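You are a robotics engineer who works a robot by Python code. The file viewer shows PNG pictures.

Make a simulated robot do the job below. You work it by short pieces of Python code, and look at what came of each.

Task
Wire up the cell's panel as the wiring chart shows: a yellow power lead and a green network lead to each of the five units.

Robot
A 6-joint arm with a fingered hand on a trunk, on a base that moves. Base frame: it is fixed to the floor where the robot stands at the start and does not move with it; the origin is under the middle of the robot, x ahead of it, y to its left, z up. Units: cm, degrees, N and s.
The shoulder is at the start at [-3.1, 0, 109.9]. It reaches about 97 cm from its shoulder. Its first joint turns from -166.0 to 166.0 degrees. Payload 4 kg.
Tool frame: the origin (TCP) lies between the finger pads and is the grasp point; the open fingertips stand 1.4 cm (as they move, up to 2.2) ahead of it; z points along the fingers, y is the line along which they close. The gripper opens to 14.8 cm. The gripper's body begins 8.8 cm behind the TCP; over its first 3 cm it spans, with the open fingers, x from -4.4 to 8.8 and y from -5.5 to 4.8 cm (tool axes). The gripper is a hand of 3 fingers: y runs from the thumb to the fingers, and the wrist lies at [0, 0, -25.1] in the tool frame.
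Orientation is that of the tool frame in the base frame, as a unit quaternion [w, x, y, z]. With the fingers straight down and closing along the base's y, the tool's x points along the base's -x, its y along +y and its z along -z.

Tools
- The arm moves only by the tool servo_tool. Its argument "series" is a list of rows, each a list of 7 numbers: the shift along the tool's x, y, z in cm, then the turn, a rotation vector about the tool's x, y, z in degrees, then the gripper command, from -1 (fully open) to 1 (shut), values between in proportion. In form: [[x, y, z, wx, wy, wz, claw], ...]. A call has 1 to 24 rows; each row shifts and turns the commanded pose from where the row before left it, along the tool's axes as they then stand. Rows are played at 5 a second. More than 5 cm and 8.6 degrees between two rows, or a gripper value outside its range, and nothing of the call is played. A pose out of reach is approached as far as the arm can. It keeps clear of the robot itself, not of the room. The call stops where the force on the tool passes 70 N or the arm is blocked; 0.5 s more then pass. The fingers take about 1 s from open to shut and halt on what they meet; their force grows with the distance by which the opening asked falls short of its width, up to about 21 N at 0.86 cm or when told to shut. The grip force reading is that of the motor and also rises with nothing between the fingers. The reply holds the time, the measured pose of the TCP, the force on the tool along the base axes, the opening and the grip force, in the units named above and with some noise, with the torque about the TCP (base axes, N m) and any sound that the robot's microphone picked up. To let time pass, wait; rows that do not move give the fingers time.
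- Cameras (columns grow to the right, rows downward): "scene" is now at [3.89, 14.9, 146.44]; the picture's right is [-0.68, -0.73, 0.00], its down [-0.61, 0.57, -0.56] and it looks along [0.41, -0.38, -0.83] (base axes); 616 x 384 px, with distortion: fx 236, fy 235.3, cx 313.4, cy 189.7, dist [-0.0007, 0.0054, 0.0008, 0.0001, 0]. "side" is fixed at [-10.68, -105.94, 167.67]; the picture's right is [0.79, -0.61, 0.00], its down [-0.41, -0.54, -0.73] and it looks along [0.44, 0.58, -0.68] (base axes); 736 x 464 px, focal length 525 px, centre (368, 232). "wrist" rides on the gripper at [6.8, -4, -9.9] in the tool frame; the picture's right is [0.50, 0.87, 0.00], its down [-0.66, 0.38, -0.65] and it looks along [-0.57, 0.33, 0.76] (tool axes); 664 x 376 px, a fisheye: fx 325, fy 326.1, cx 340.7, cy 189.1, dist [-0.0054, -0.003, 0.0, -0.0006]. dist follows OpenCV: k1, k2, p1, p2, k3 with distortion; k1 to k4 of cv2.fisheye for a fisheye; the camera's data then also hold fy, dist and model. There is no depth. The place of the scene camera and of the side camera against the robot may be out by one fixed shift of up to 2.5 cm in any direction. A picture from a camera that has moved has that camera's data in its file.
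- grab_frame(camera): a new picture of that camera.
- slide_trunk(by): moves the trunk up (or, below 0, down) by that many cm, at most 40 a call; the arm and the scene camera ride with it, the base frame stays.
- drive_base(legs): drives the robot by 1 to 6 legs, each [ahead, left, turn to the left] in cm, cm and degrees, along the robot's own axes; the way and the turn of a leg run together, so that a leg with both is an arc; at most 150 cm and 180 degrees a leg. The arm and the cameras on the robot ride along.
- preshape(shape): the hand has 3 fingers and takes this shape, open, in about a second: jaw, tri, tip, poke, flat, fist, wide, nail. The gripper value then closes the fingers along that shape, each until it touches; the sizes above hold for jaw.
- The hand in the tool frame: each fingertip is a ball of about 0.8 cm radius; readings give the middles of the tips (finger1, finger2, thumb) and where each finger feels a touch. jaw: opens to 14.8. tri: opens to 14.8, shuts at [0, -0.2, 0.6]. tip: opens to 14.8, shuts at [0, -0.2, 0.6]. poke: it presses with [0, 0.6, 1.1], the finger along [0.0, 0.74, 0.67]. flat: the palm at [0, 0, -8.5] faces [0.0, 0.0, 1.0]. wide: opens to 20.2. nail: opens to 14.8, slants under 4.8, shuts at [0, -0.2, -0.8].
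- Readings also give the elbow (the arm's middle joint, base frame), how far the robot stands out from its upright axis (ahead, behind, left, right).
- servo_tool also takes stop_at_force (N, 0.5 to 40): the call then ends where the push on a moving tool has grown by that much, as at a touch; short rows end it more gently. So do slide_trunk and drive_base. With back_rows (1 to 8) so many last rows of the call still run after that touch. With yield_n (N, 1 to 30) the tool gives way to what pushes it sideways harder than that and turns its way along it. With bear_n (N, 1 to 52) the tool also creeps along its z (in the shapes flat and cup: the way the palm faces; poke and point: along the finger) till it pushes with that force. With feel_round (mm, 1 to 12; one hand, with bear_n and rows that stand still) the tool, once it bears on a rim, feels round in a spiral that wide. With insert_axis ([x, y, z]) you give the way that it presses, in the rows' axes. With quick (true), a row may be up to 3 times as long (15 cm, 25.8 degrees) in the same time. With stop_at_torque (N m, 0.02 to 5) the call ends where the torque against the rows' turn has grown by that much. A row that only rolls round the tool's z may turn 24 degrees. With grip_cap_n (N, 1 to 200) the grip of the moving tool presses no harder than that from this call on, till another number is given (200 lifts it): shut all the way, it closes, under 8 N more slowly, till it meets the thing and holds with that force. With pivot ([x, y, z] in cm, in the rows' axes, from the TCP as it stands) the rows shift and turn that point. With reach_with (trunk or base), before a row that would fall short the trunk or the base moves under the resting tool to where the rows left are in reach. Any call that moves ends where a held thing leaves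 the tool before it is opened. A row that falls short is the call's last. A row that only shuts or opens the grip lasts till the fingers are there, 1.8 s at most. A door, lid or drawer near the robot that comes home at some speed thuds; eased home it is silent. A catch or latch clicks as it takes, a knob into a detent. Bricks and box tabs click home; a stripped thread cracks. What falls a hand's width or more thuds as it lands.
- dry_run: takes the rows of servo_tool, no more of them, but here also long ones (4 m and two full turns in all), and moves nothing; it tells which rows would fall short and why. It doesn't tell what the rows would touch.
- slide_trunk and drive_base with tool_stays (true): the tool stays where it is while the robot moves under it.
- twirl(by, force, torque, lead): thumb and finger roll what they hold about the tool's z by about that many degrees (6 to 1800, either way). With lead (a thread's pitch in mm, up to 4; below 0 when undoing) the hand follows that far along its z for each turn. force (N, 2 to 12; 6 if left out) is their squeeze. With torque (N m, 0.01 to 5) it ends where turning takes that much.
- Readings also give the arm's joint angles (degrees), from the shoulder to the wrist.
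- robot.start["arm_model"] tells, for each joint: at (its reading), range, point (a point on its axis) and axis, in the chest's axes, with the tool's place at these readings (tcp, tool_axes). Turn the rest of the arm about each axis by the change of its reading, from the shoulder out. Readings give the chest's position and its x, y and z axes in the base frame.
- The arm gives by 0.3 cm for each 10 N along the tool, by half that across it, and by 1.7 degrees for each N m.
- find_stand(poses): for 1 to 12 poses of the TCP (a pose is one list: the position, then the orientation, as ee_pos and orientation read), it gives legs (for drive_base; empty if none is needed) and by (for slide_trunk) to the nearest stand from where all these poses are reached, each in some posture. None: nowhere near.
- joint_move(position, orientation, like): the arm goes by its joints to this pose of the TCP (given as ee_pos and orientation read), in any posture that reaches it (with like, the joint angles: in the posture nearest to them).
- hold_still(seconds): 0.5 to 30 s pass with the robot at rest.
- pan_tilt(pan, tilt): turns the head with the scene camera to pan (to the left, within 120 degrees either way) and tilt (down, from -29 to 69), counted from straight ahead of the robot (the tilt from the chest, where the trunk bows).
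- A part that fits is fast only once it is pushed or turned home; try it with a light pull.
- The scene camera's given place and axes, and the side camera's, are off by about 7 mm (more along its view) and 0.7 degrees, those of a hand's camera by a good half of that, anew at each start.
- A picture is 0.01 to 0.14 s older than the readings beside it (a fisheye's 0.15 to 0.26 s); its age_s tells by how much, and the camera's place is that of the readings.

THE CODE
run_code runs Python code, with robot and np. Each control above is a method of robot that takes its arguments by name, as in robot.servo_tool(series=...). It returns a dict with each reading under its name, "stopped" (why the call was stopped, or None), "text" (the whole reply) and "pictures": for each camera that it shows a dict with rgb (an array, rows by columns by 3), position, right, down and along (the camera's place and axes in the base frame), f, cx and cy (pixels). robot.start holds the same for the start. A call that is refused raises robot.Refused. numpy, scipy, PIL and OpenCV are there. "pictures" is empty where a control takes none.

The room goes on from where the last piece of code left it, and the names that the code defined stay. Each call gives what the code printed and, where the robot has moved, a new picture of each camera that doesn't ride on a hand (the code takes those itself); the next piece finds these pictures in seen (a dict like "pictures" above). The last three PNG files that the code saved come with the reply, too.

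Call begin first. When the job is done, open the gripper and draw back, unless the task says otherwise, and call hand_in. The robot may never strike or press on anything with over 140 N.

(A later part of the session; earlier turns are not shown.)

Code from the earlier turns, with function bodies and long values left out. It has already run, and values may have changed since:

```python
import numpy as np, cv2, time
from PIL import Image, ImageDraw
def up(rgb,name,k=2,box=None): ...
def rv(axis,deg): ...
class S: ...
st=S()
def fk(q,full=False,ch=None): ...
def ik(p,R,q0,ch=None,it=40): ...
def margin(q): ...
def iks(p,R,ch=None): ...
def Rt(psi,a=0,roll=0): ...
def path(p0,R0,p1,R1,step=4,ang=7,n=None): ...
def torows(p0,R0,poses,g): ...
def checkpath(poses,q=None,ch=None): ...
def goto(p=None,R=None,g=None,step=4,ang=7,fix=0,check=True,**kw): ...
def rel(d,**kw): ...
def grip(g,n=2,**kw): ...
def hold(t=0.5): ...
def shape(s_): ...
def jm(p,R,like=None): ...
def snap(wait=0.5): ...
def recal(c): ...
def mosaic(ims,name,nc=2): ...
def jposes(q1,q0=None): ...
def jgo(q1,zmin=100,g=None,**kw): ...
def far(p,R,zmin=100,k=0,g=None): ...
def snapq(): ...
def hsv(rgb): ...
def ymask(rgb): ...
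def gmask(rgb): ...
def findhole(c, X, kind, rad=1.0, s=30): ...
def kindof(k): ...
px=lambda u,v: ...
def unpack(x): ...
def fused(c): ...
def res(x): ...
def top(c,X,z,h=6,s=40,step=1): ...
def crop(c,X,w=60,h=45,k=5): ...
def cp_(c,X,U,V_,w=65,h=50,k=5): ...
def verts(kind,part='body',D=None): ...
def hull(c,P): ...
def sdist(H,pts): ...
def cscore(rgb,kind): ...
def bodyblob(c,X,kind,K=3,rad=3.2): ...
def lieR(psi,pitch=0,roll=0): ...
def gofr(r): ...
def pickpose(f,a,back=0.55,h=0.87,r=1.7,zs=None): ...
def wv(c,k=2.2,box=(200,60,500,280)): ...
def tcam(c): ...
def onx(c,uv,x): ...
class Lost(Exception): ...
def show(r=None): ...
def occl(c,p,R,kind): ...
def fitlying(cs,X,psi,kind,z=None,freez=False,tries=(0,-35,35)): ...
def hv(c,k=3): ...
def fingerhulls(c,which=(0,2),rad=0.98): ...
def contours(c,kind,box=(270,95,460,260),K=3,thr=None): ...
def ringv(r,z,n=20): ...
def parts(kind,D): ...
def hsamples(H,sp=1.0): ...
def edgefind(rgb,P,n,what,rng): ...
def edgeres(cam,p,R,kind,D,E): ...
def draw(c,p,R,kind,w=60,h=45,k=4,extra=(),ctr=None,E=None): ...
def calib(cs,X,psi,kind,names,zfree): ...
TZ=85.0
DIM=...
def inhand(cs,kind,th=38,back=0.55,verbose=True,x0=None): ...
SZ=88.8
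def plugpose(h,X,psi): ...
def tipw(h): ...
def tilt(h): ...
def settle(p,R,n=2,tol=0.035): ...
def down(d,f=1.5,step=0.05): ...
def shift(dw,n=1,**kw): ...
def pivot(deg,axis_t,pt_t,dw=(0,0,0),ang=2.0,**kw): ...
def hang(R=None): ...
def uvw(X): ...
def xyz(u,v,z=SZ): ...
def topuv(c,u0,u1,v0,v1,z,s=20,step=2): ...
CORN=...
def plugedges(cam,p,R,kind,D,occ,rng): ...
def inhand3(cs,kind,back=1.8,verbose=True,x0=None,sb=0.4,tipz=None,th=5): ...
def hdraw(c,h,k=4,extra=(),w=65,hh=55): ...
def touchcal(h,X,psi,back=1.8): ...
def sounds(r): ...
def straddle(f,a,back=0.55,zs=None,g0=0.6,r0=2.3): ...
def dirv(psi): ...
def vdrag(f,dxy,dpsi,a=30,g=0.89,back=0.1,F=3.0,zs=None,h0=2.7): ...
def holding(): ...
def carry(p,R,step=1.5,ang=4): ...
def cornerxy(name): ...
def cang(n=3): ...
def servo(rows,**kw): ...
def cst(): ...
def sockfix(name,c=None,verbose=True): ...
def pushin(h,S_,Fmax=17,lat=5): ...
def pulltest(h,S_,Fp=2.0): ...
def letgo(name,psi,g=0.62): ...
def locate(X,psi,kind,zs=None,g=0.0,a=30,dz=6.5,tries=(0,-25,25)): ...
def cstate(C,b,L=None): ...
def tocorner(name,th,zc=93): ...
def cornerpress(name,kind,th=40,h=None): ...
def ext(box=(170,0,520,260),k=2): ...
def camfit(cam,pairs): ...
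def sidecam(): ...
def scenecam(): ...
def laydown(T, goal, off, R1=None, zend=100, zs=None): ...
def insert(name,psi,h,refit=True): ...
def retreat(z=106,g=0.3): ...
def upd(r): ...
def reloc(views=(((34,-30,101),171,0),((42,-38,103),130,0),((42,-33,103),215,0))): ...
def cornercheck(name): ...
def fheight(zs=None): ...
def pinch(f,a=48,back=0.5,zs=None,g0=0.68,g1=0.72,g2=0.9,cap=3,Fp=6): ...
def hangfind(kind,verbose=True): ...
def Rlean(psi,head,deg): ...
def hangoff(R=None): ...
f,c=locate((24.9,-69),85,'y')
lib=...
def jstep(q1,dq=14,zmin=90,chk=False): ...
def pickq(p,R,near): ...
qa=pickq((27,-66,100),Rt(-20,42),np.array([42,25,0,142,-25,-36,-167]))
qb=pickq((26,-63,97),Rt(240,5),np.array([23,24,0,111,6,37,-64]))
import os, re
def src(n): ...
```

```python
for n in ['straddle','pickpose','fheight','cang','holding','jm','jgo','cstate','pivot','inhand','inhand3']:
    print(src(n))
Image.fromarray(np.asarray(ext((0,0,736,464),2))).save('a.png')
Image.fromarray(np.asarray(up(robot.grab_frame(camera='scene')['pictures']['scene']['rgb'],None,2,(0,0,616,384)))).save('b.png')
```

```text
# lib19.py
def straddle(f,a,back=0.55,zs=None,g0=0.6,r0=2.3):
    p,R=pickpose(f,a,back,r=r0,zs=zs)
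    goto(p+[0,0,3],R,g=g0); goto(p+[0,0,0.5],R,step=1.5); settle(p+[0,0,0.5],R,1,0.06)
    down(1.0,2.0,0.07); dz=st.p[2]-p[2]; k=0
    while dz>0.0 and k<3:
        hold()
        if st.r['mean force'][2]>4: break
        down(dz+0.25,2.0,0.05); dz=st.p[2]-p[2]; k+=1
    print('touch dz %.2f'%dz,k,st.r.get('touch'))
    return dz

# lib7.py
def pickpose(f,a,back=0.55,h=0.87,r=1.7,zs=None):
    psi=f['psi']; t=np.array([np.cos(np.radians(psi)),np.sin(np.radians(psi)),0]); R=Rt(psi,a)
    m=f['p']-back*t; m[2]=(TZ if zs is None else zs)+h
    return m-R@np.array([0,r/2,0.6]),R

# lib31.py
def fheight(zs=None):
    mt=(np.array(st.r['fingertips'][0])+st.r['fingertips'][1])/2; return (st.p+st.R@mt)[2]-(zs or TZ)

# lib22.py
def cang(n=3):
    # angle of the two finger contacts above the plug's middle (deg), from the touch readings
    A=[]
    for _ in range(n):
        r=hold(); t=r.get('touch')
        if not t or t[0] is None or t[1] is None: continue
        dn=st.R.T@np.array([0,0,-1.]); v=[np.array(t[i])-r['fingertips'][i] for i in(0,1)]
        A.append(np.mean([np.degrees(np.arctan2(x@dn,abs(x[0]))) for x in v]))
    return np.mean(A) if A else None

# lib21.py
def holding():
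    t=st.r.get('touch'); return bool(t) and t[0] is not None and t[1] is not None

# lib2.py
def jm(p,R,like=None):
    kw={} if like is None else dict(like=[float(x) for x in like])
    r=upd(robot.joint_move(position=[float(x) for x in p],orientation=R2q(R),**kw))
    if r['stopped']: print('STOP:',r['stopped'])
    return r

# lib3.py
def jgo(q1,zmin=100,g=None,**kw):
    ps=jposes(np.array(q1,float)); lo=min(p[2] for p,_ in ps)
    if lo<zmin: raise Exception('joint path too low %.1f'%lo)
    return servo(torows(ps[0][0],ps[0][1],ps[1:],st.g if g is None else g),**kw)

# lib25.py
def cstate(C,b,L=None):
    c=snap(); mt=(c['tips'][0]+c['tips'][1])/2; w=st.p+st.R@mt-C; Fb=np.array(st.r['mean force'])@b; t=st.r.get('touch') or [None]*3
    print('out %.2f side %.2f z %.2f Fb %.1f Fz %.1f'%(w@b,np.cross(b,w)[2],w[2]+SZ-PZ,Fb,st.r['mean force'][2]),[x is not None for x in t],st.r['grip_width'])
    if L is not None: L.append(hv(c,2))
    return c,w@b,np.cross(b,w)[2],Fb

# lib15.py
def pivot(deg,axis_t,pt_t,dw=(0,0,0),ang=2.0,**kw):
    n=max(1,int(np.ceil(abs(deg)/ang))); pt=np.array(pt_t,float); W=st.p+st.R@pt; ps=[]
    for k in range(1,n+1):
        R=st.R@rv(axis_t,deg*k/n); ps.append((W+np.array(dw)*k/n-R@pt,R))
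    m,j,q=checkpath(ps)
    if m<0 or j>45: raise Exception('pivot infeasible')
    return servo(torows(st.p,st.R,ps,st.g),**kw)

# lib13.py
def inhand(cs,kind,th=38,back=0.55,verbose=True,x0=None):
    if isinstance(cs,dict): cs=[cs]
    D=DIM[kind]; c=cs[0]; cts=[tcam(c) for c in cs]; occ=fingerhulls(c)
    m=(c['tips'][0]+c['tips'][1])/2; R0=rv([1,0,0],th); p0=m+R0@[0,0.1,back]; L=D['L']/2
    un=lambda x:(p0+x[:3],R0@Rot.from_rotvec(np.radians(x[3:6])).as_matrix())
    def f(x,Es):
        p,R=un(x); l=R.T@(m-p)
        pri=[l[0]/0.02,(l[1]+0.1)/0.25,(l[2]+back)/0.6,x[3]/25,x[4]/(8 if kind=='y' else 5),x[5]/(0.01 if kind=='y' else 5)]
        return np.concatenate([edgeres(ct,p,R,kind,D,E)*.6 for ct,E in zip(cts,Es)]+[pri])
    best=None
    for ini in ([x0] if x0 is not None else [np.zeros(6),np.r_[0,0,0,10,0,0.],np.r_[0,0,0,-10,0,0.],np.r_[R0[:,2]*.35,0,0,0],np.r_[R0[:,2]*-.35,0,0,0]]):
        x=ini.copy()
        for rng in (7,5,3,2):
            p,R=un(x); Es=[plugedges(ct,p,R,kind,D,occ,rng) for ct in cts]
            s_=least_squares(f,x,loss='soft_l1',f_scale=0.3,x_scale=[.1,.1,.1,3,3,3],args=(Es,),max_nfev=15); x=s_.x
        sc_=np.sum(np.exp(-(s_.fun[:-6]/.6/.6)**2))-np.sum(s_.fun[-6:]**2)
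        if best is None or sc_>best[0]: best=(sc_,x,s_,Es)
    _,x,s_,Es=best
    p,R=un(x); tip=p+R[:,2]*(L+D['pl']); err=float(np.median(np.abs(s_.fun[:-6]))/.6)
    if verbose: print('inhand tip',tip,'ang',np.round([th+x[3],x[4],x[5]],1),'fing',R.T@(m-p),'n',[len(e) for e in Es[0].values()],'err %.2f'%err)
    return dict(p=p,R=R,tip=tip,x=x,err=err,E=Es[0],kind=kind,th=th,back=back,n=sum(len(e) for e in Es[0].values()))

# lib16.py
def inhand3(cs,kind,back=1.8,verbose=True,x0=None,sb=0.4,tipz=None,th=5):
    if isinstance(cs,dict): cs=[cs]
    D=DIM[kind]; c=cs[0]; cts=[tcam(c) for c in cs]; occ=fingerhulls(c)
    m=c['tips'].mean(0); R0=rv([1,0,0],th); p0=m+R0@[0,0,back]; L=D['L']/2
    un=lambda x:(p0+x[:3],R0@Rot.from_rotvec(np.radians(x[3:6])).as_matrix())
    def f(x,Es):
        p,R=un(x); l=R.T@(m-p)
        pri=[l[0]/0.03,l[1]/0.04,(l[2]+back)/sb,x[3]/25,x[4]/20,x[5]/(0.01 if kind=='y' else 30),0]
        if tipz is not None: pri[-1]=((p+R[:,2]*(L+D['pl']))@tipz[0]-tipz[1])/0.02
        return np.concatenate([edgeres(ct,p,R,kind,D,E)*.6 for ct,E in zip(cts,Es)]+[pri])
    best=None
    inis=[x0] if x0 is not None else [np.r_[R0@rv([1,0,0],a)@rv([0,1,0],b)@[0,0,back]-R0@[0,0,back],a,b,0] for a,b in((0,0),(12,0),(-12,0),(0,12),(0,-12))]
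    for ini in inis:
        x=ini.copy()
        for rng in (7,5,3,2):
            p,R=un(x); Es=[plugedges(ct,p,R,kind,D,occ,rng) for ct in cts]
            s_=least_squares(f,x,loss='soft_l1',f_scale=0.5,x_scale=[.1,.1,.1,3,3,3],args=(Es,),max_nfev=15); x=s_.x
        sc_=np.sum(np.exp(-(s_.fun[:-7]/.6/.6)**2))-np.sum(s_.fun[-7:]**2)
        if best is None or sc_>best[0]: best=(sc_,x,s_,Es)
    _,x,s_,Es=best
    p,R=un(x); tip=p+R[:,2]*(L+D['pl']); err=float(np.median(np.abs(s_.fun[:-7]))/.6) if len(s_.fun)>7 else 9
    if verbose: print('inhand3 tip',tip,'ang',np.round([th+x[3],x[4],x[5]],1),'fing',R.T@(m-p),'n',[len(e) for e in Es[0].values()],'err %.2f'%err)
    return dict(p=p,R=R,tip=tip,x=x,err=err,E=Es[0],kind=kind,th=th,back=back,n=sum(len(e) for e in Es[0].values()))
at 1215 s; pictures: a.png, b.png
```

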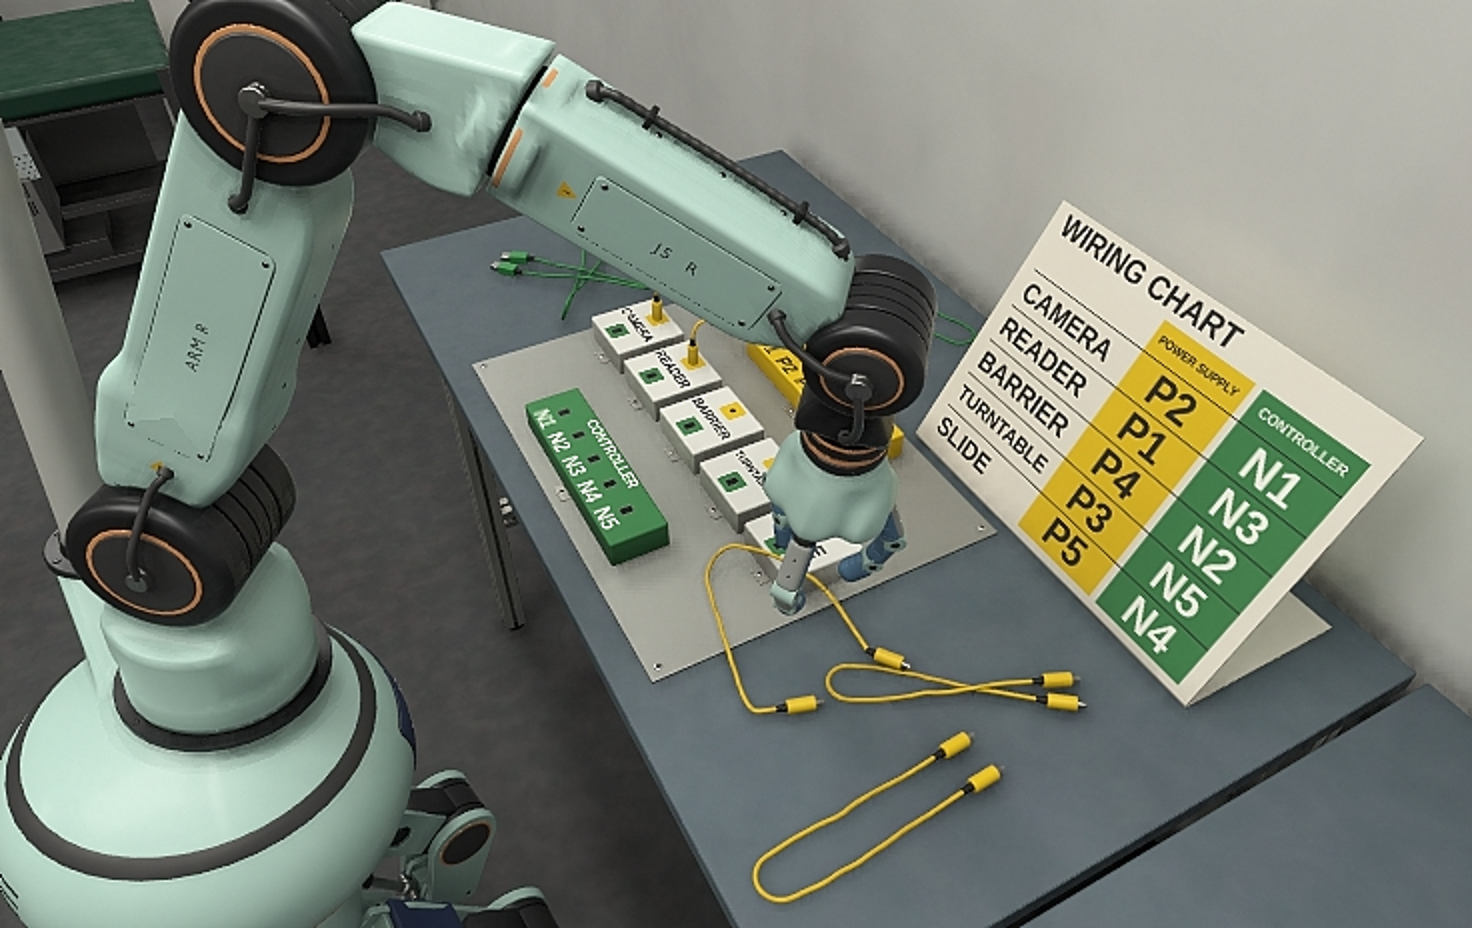

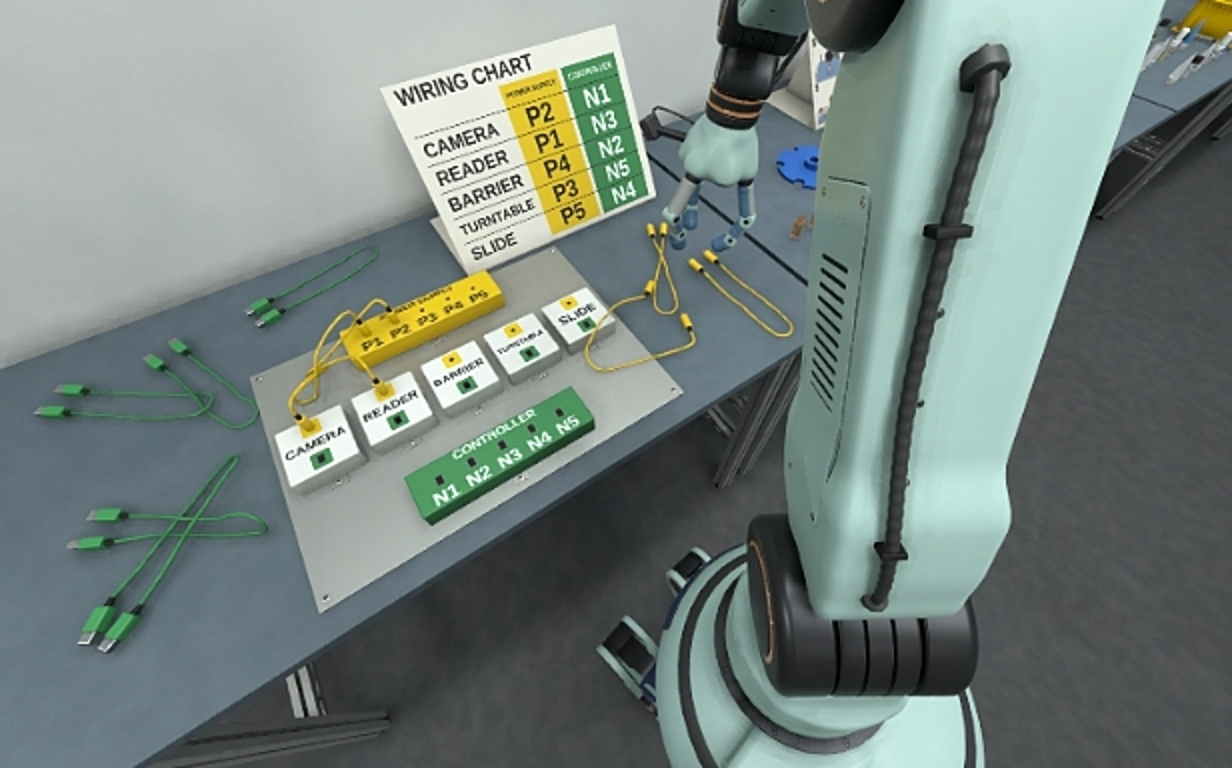

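```python
qa=pickq((27,-66,98),Rt(-22,42),np.array([47,3,0,140,-70,-24,-128])); print(qa, st.q)
jstep(qa,zmin=93); show(); print(st.q)
goto((26.6,-66.4,TZ+6.5),Rt(-24,38),g=0.0); c=snap(); print(st.q)
f=fitlying(c,(26.6,-66.4),-26,'y',tries=(0,-25,25)); print(f['x'],f['err'],f['e90'])
mosaic([top(c,f['p'],TZ+0.65,6,40)],'a.png',1)
```

```text
[  45.57    5.83    0.    140.91  -57.32  -24.29 -138.69] [43.  15.1  0.  99.4 15.1 65.8 44.8]
p [ 26.98 -66.04  97.97] F [0.5, -0.2, -0.3] w 5.16 gf 0.1 tips [[2.93, 1.66, 0.58], [-2.94, 1.71, 0.68], [-0.03, -3.34, 0.69]] {} 
[  45.6    5.9    0.   140.9  -57.2  -24.3 -139.1]
[  43.6   15.7    0.   140.4  -41.3  -25.6 -153.2]
[ 26.6  -66.47 -26.39  85.65   0.    -0.  ] 0.2966639199823593 0.4812413526140233
at 1228 s; pictures: scene, side, a.png
```

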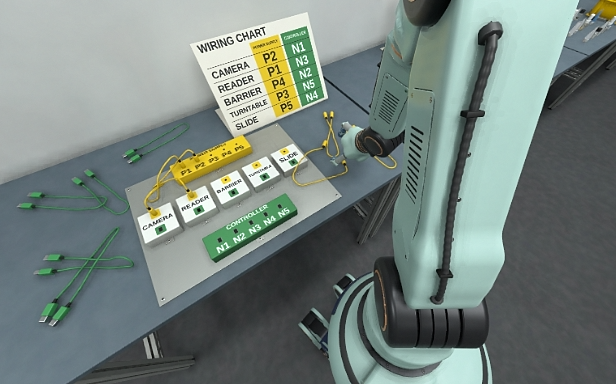

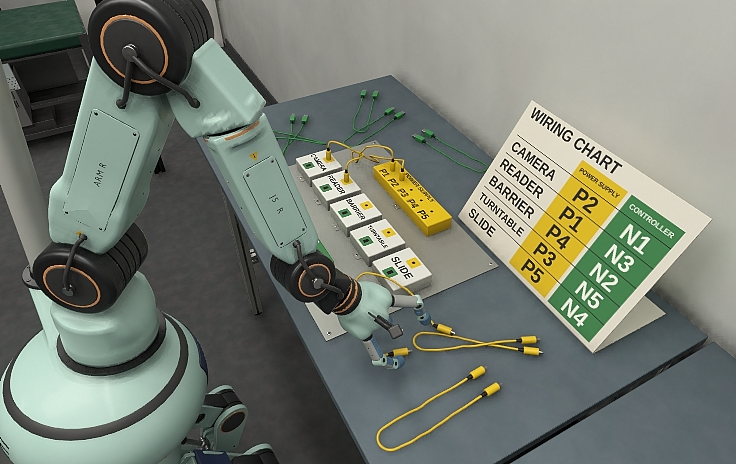

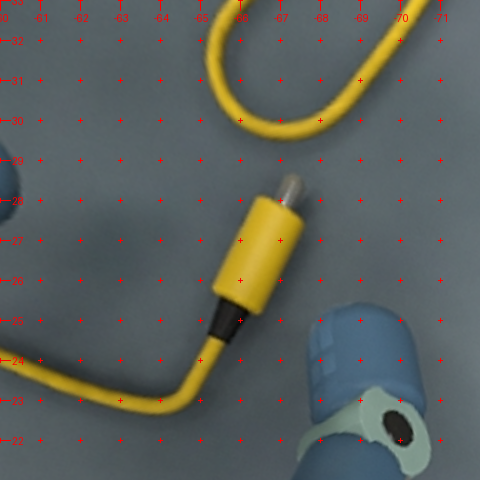

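```python
for a in (42,44,46):
    for ps_ in (-26.4,-22):
        f2=dict(f); f2['psi']=ps_
        p,R=pickpose(f2,a,0.45,r=1.98)
        print(a,ps_,checkpath(path(st.p,st.R,p,R,1,3)))
qb=pickq((26,-63,97),Rt(240,5),np.array([32,13,0,114,0,45,-92])); print(qb)
q0=pickq((26,-66,92),Rt(-26,44),st.q)
for k in range(11):
    q=q0+(qb-q0)*k/10; p,R=fk(q); th=-R[:,1]
    ax=R@rv([1,0,0],44)[:,2]
    print(np.round(q),p,'z',R[:,2],'plug axis',ax)
```

```text
42 -26.4 (np.float64(3.572974051376633), np.float64(4.651000813480152), array([  42.25,   25.45,    0.  ,  142.6 ,  -24.24,  -38.84, -168.43]))
42 -22 (np.float64(4.765883057104389), np.float64(3.686578268417719), array([  44.53,   25.88,    0.  ,  141.83,  -31.75,  -39.39, -167.23]))
44 -26.4 (np.float64(2.0227494572270928), np.float64(5.276030627794611), array([  42.48,   26.39,    0.  ,  143.57,  -23.05,  -42.58, -169.98]))
44 -22 (np.float64(2.9213926095509635), np.float64(4.365029114176025), array([  44.89,   26.82,    0.  ,  142.76,  -30.45,  -42.99, -169.08]))
46 -26.4 (np.float64(0.6668430990328034), np.float64(5.872674315072132), array([  42.71,   27.45,    0.  ,  144.46,  -22.08,  -46.37, -171.33]))
46 -22 (np.float64(1.2877545008791458), np.float64(5.017709214154763), array([  45.25,   27.88,    0.  ,  143.61,  -29.4 ,  -46.64, -170.71]))
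[ 32.48  13.14   0.   114.11  -0.28  45.19 -92.15]
[  44.   16.    0.  145.  -30.  -35. -163.] [ 26. -66.  92.] z [ 0.62 -0.3  -0.72] plug axis [ 0.9  -0.44 -0.04]
[  43.   16.    0.  142.  -27.  -27. -156.] [ 25.89 -67.44  91.59] z [ 0.55 -0.33 -0.77] plug axis [ 0.82 -0.56 -0.11]
[  42.   16.    0.  139.  -24.  -19. -149.] [ 25.75 -68.53  91.41] z [ 0.47 -0.35 -0.81] plug axis [ 0.73 -0.67 -0.17]
[  40.   15.    0.  136.  -21.  -11. -142.] [ 25.6  -69.25  91.44] z [ 0.4  -0.36 -0.84] plug axis [ 0.61 -0.76 -0.24]
[  39.   15.    0.  133.  -18.   -3. -135.] [ 25.48 -69.55  91.66] z [ 0.32 -0.35 -0.88] plug axis [ 0.48 -0.82 -0.31]
[  38.   15.    0.  130.  -15.    5. -128.] [ 25.4  -69.44  92.07] z [ 0.25 -0.34 -0.91] plug axis [ 0.33 -0.86 -0.38]
[  37.   14.    0.  127.  -12.   13. -121.] [ 25.38 -68.91  92.66] z [ 0.18 -0.31 -0.93] plug axis [ 0.18 -0.88 -0.45]
[  36.   14.    0.  123.   -9.   21. -114.] [ 25.43 -67.98  93.43] z [ 0.12 -0.26 -0.96] plug axis [ 0.03 -0.86 -0.51]
[  35.   14.    0.  120.   -6.   29. -106.] [ 25.56 -66.66  94.4 ] z [ 0.06 -0.21 -0.98] plug axis [-0.11 -0.82 -0.57]
[ 34.  13.   0. 117.  -3.  37. -99.] [ 25.75 -64.98  95.58] z [ 0.01 -0.15 -0.99] plug axis [-0.25 -0.75 -0.62]
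[ 32.  13.   0. 114.  -0.  45. -92.] [ 26. -63.  97.] z [-0.04 -0.08 -1.  ] plug axis [-0.38 -0.65 -0.66]
at 1228 s; pictures: none, as the robot has not moved
```

```python
c=pinch(f,43); h=inhand(c,'y',43); mosaic([hdraw(c,h,3,[],85,75),hv(c,3)],'a.png',2); print(st.q)
```

```text
touch dz -0.03 0 [[1.28, 1.14, 1.53], [-1.35, 1.28, 1.53], None]
pressed 1 height 0.88 [-0.86, 0.16, 5.34] [[1.32, 1.24, 1.45], [-1.3, 1.26, 1.48], None]
closed, height 0.95
p [ 26.52 -66.4   86.69] F [-0.37, 0.07, 0.43] w 1.78 gf 3.4 tips [[1.32, 0.71, 0.41], [-1.32, 0.55, 0.44], [-0.03, -1.42, 0.47]] {'touch': [[0.74, 0.78, 0.48], [-0.64, 0.63, 0.57], None]} 
contact angle 11.564049370325108
p [ 26.53 -66.3   88.19] F [-0.51, 0.4, 0.03] w 1.8 gf 3.0 tips [[1.32, 0.71, 0.41], [-1.32, 0.55, 0.44], [-0.03, -1.42, 0.47]] {'touch': [[0.67, 0.63, 0.45], [-0.58, 0.67, 0.62], None]} 
inhand tip [ 0.05 -1.17  2.39] ang [50.5  1.2  0. ] fing [ 0.   -0.37 -0.39] n [80, 21, 11] err 0.28
[  42.6   23.4    0.   143.2  -25.7  -38.3 -167. ]
at 1251 s; pictures: scene, side, a.png
```

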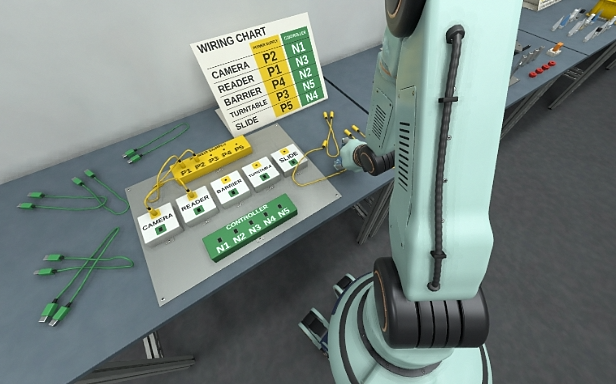

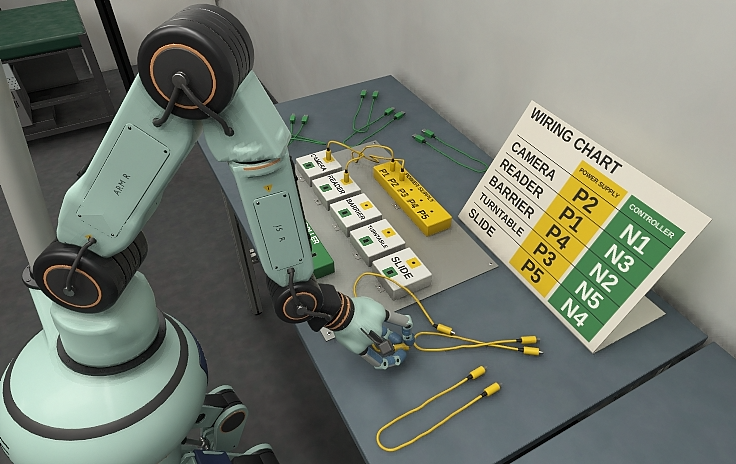

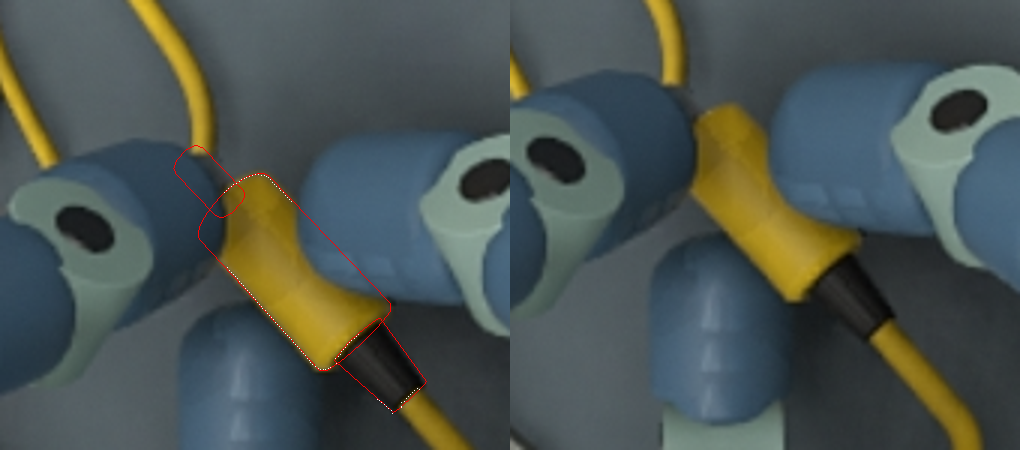

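```python
carry(st.p+[0,0,3],st.R,0.7,3); print(st.q)
jstep(qb,dq=10,zmin=89.5,chk=True); c=snap(); show(); print(st.q, cang())
h=inhand(c,'y',48); mosaic([hdraw(c,h,3,[],85,75),hv(c,3)],'a.png',2); Image.fromarray(np.asarray(ext((280,180,580,420),3))).save('b.png')
```

```text
[  43.3   17.5    0.   143.6  -29.9  -33.5 -162.4]
STOP: the held thing left the tool; the commanded pose is now the measured one
p [ 25.73 -65.49  95.17] F [0.4, 0.7, -0.4] w 1.5 gf 2.3 tips [[1.01, 0.68, 0.34], [-1.03, 0.67, 0.38], [-0.03, -1.26, 0.47]] {} [stop]
Traceback (most recent call last):
  File "code105", line 2, in <module>
    jstep(qb,dq=10,zmin=89.5,chk=True); c=snap(); show(); print(st.q, cang())
    ~~~~~^^^^^^^^^^^^^^^^^^^^^^^^^^^^^
Lost: lost in joint path
at 1261 s; pictures: scene, side
```

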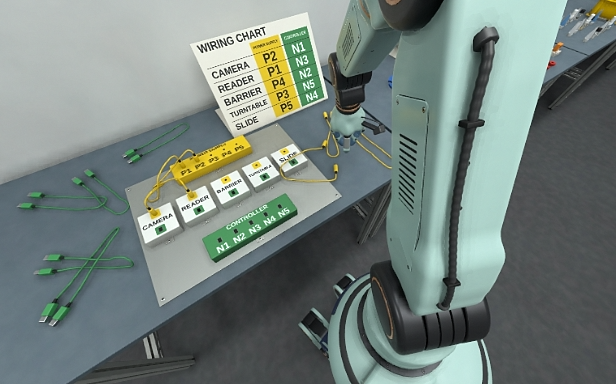

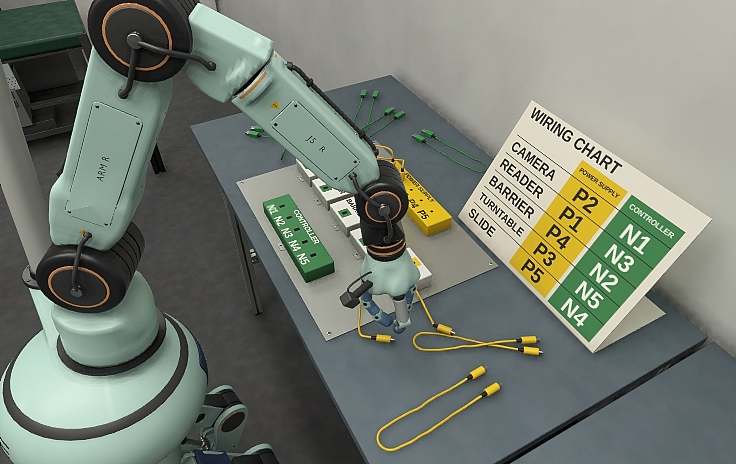

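```python
print(sorted(os.listdir('.')))
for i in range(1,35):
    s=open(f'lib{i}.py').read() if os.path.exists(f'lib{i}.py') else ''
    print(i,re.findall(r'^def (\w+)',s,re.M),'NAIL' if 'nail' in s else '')
grip(0.0,3); c=snap(); mosaic([top(c,(27,-62),TZ+0.5,12,30,2)],'a.png',1); Image.fromarray(np.asarray(ext((280,180,580,420),3))).save('b.png')
```

```text
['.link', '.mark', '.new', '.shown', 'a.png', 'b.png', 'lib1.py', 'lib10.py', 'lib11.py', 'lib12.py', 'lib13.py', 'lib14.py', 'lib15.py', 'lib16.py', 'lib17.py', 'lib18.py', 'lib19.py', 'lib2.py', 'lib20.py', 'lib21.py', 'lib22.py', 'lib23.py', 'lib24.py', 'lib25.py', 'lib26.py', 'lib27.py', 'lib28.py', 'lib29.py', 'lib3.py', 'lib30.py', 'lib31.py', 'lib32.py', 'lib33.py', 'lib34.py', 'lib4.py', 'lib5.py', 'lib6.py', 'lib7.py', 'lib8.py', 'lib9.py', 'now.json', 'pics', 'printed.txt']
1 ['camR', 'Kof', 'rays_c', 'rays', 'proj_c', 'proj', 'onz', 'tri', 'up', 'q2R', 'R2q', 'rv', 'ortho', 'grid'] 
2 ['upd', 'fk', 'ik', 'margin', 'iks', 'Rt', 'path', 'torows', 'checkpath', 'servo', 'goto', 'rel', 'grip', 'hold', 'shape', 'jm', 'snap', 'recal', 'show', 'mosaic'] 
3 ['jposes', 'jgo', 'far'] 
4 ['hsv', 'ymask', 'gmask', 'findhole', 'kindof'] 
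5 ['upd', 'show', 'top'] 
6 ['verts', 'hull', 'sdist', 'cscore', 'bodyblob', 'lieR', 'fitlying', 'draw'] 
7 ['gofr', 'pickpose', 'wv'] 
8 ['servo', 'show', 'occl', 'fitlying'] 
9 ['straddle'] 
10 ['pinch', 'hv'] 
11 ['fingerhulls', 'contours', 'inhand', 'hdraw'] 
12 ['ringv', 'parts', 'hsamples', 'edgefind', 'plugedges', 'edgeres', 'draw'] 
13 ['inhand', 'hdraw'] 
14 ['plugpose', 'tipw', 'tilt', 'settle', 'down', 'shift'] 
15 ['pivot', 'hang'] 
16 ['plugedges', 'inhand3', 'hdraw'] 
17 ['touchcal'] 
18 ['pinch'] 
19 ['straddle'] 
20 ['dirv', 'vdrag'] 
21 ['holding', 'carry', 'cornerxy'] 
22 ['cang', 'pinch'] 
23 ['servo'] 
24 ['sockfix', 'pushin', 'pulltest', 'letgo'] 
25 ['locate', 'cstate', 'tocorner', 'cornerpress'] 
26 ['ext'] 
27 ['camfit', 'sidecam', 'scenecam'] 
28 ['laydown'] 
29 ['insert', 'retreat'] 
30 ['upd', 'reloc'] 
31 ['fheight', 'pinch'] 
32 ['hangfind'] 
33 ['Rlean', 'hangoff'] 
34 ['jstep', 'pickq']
at 1263 s; pictures: scene, side, a.png, b.png
```

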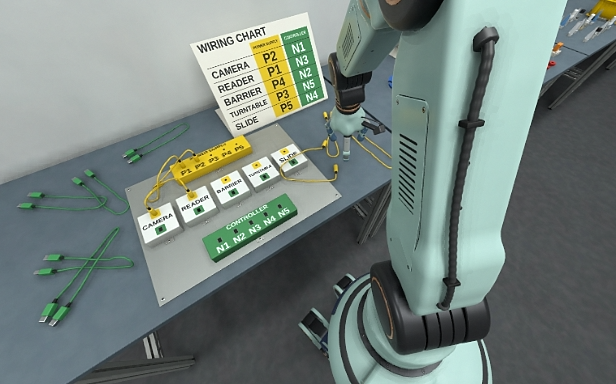

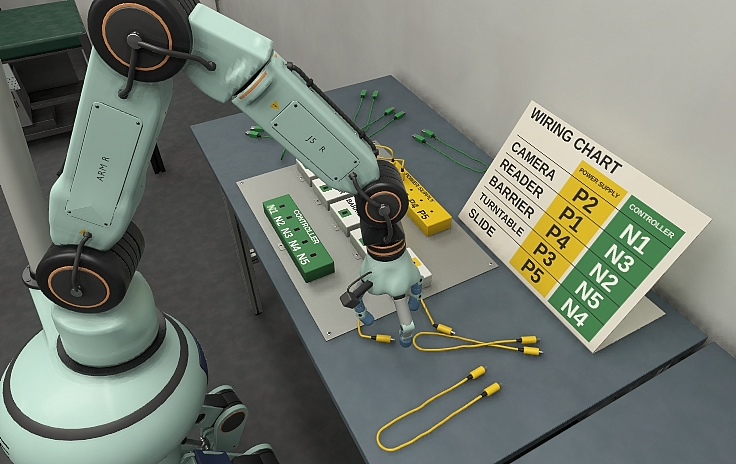

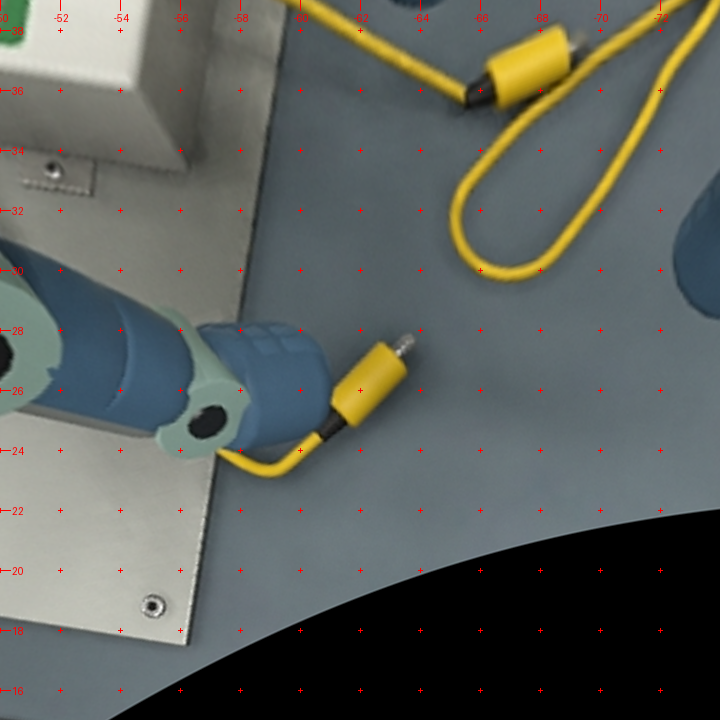

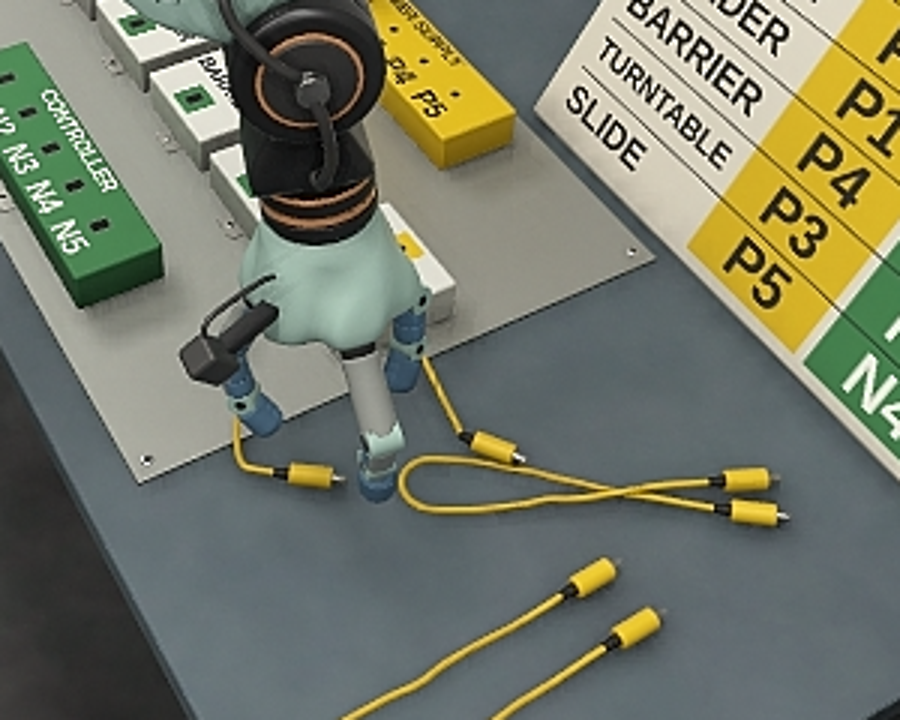

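```python
f=fitlying(c,(26.2,-62.3),-43,'y'); print(f['x'],f['err'])
print(uvw(np.array([17.6,-56.3,85.4])),uvw(np.array([39,-59.6,85.4])))
for ps_ in (-43,-47,-50,-55,-60):
  for a in (42,46):
    f2=dict(f); f2['psi']=ps_; p,R=pickpose(f2,a,0.45,r=1.98)
    print(ps_,a,[(np.round(q),round(margin(q),1)) for q in iks(p,R)])
for ps_ in (-47,-55):
  for rho in (0,9):
    R=rv(dirv(ps_),rho)@Rt(ps_,44); print('seat',ps_,rho,[(np.round(q),round(margin(q),1)) for q in iks(np.array([26,-57.4,87]),R)])
```

```text
[ 26.1  -62.26 -44.16  85.65   0.    -0.  ] 0.2540912123422112
[ 26.19 -52.85  85.4 ] [ 47.84 -52.77  85.4 ]
-43 42 [(array([  26.,   23.,    0.,  148.,   13.,  -39., -175.]), np.float64(-2.7)), (array([  26.,   23.,    0.,  148., -167.,   39.,    5.]), np.float64(-3.1))]
-43 46 [(array([  25.,   25.,    0.,  149.,   14.,  -47., -174.]), np.float64(-2.3)), (array([  25.,   25.,    0.,  149., -166.,   47.,    6.]), np.float64(-2.4))]
-47 42 [(array([  24.,   23.,    0.,  147., -160.,   39.,    4.]), np.float64(0.2)), (array([  24.,   23.,    0.,  147.,   20.,  -39., -176.]), np.float64(-4.0))]
-47 46 [(array([  23.,   25.,    0.,  149., -159.,   46.,    5.]), np.float64(-1.6)), (array([  23.,   25.,    0.,  149.,   21.,  -46., -175.]), np.float64(-2.6))]
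-50 42 [(array([  22.,   23.,    0.,  146., -154.,   38.,    3.]), np.float64(0.8)), (array([  22.,   23.,    0.,  146.,   26.,  -38., -177.]), np.float64(-5.1))]
-50 46 [(array([  21.,   25.,    0.,  148., -154.,   46.,    5.]), np.float64(-0.9)), (array([  21.,   25.,    0.,  148.,   26.,  -46., -175.]), np.float64(-3.2))]
-55 42 [(array([  20.,   23.,    0.,  145., -145.,   37.,    1.]), np.float64(2.1)), (array([  20.,   23.,    0.,  145.,   35.,  -37., -179.]), np.float64(-7.4))]
-55 46 [(array([  18.,   25.,    0.,  146., -145.,   44.,    3.]), np.float64(0.6)), (array([  18.,   25.,    0.,  146.,   35.,  -44., -177.]), np.float64(-4.8))]
-60 42 [(array([  18.,   23.,    0.,  143., -136.,   36.,   -2.]), np.float64(3.7)), (array([ 18.,  23.,   0., 143.,  44., -36., 178.]), np.float64(-5.8))]
-60 46 [(array([  16.,   25.,    0.,  145., -136.,   43.,    1.]), np.float64(2.3)), (array([  16.,   25.,    0.,  145.,   44.,  -43., -179.]), np.float64(-7.0))]
seat -47 0 [(array([  14.,   23.,    0.,  150., -150.,   45.,    4.]), np.float64(-3.4)), (array([  14.,   23.,    0.,  150.,   30.,  -45., -176.]), np.float64(-3.8))]
seat -47 9 [(array([  19.,   24.,    0.,  153., -165.,   48.,   19.]), np.float64(-5.6)), (array([  19.,   24.,    0.,  153.,   15.,  -48., -161.]), np.float64(-5.6))]
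seat -55 0 [(array([  10.,   23.,    0.,  148., -136.,   43.,    1.]), np.float64(-0.8)), (array([  10.,   23.,    0.,  148.,   44.,  -43., -179.]), np.float64(-6.6))]
seat -55 9 [(array([  14.,   24.,    0.,  151., -152.,   46.,   18.]), np.float64(-3.9)), (array([  14.,   24.,    0.,  151.,   28.,  -46., -162.]), np.float64(-3.9))]
at 1263 s; pictures: none, as the robot has not moved
```

```python
goto(st.p+[0,0,4]); 
q1=pickq((36.5,-67.5,96),Rt(-62,30),np.array([19,31,0,125,-130,32,-14])); print(q1)
jgo(q1,zmin=94); print(st.q)
f,c=locate((36.5,-67.5),-58,'y'); print(st.q)
mosaic([top(c,f['p'],TZ+0.5,8,40,2)],'a.png',1)
```

```text
[  24.32   18.1     0.    114.05  -43.4    21.29 -103.18]
[  24.2   18.3    0.   114.   -43.5   21.5 -102.9]
plug [ 36.36 -67.59 -68.63] err 1.18 5.90
[ 24.9  22.6   0.  116.2 -58.2  14.6 -91.6]
at 1267 s; pictures: scene, side, a.png
```

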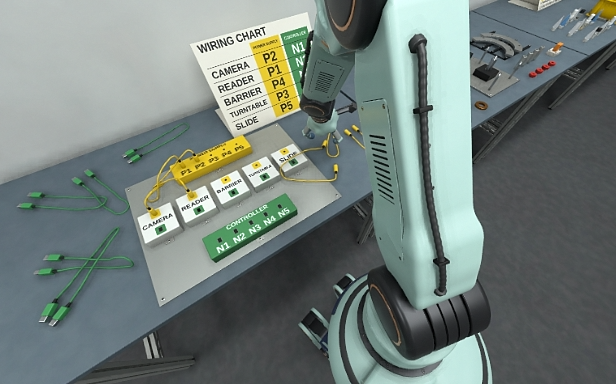

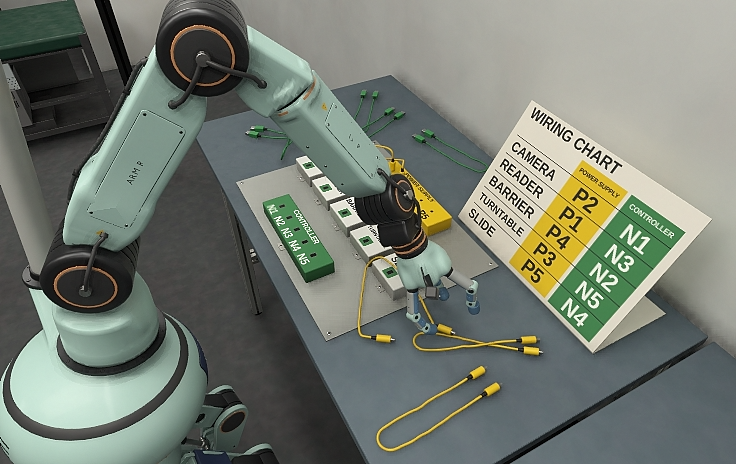

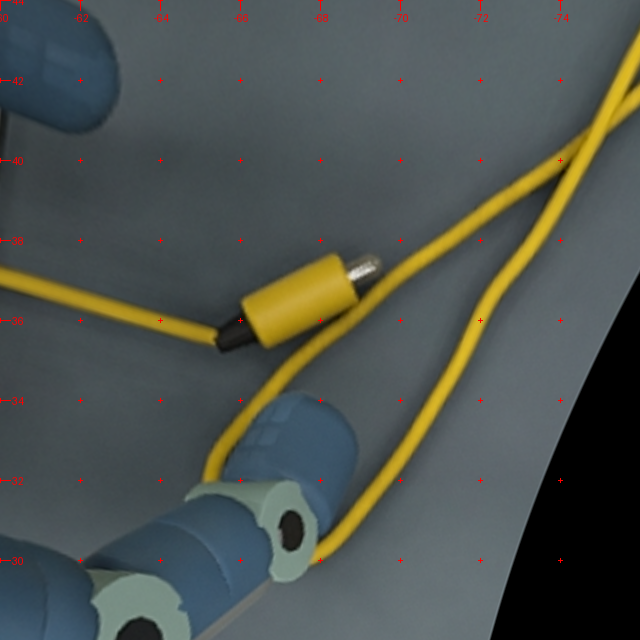

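```python
f=dict(p=np.array([36.5,-67.5,TZ+0.65]),psi=-63,kind='y')
goto((36.5,-67.5,TZ+6),Rt(-66,34),g=0.6); print(st.q)
L=vdrag(f,(3.0,0.3),-7,a=34); print(st.q)
f,c=locate((39.5,-67.2),-70,'y',a=36); print(st.q)
mosaic([top(c,f['p'],TZ+0.5,8,40,2)],'a.png',1); mosaic(L,'b.png',2)
```

```text
[ 21.7  24.4   0.  116.5 -75.1  20.5 -65.5]
p [ 36.62 -67.64  87.28] F [-0.69, 0.71, 3.24] w 0.72 gf 0.0 tips [[1.07, 0.65, 0.61], [-1.16, 0.64, 0.71], [-0.02, -1.23, 0.65]] {'touch': [[0.54, 0.78, 0.98], [-0.45, 0.79, 1.06], None]} 
finger height 1.47
p [ 39.58 -67.27  87.18] F [-0.82, -0.07, 1.78] w 0.8 gf 0.1 tips [[1.03, 0.65, 0.59], [-1.14, 0.64, 0.62], [-0.02, -1.23, 0.65]] {'touch': [[0.48, 0.8, 1.07], [-0.44, 0.79, 1.0], None]} 
[ 19.3  27.5   0.  109.  -62.5  25.9 -73.5]
plug [ 38.1  -67.37 -70.  ] err 0.49 3.74
[ 18.5  27.1   0.  110.  -67.7  26.9 -67.5]
at 1285 s; pictures: scene, side, a.png, b.png
```

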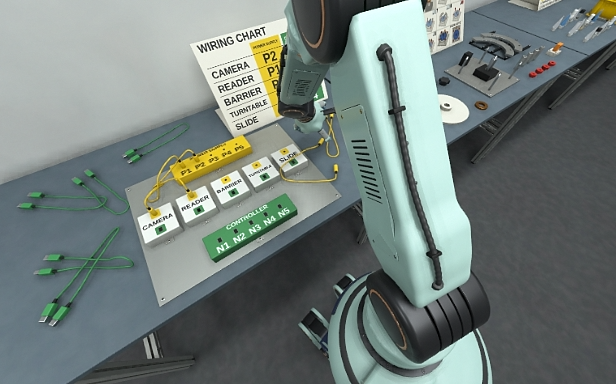

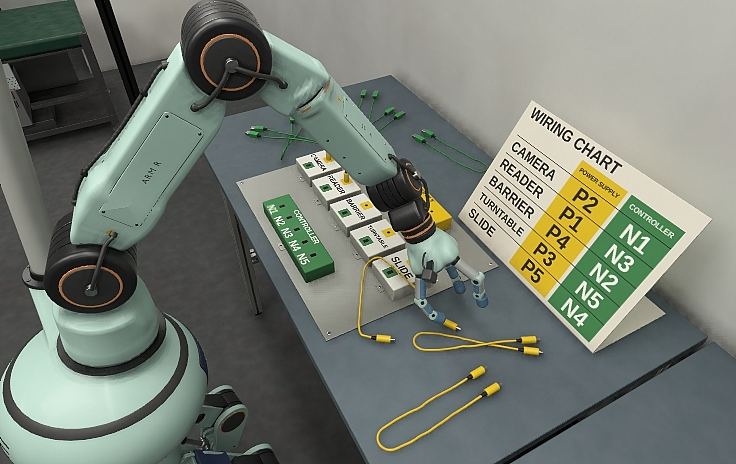

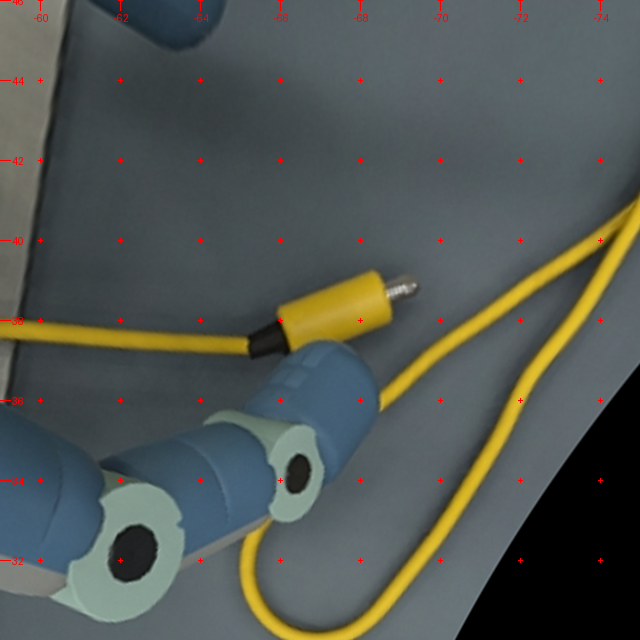

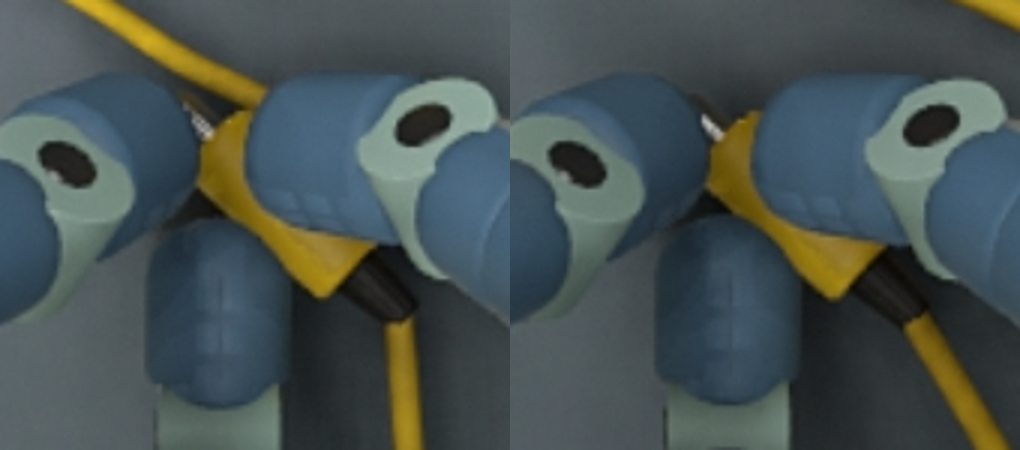

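```python
lib=r'''
def pinchpt(c,h):
    m=(c['tips'][0]+c['tips'][1])/2; return h['p']+h['R'][:,2]*((m-h['p'])@h['R'][:,2])
def seatpose(name,psi,kind,gap=0.70):
    C,pd=cornerxy(name); n1,n2=dirv(pd-45),dirv(pd+45); rt=dirv(psi-90); w=0.70+DIM[kind]['w']/2
    xy=np.linalg.solve(np.array([n1[:2],n2[:2]]),[gap-w*rt@n1,gap+w*rt@n2])
    return np.r_[C[:2]+xy,SZ+DIM[kind]['h']/2]
def seatpress(W,R,pc,kind,goal=-1,Fmax=5.5):
    goto(W+[0,0,0.5]-R@pc,R,step=0.6,ang=3); settle(W+[0,0,0.5]-R@pc,R,1,0.05); L=[hv(snap(),2)]
    down(0.6,1.5,0.06)
    for k in range(10):
        A=cang(3); F=st.r['mean force'][2]; t=st.r.get('touch') or [None]*3
        print('seat h %.2f ang %s F %.1f'%((st.p+st.R@pc-W)[2],None if A is None else round(A,1),F),[x is not None for x in t],st.r['grip_width'])
        if A is None: raise Lost('lost at seat')
        if A<goal or F>Fmax: break
        shift([0,0,-0.08])
    L.append(hv(snap(),2)); return L
'''
open('lib35.py','w').write(lib); exec(lib)
goto((38.2,-67.4,TZ+6.5),Rt(-70,36),g=-0.4); c=snap(); f=fitlying(c,(38.2,-67.4),-70,'y'); print(f['x'],f['err'],f['e90'])
W=seatpose('SLI_BR',-66,'y'); print(W,cornerxy('SLI_BR'))
p,R=pickpose(f,46,0.45,r=1.98); q=checkpath(path(st.p,st.R,p,R,1,3)); print(q)
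q2=checkpath(path(p,R,p+[0,0,5],R,1,3),q[2]); print(q2)
q3=checkpath(path(p+[0,0,5],R,W+[0,0,2],Rt(-66,45),1,3),q2[2]); print(q3)
C,ps_=cornerxy('SLI_FR'); P=np.r_[(C+4.5*dirv(ps_))[:2],93]
q4=checkpath(path(W+[0,0,3],Rt(-66,45),P,Rt(ps_,-40),1,3),q3[2]); print(q4)
mosaic([top(c,f['p'],TZ+0.65,5,50,1)],'a.png',1)
```

```text
[ 38.02 -67.33 -68.88  85.65   0.     0.  ] 0.132501366774622 0.38545748871898855
[ 41.44 -57.66  89.45] (array([ 41.86, -57.76,  88.8 ]), 306)
(np.float64(29.674843448961113), np.float64(9.031523835940916), array([  15.48,   33.19,    0.  ,  117.33, -104.55,   34.43,  -27.91]))
(np.float64(29.01189628421608), np.float64(2.321599891486933), array([ 15.76,  26.38,   0.  , 117.99, -95.77,  33.19, -38.75]))
(np.float64(29.072212022591117), np.float64(1.1184326947879661), array([  3.71,  27.44,   0.  , 115.52, -85.56,  38.2 , -42.04]))
(np.float64(22.749533517244586), np.float64(6.972578171486374), array([  48.58,   22.36,    0.  ,  124.25,   70.  ,   50.4 , -142.24]))
at 1286 s; pictures: scene, side, a.png
```

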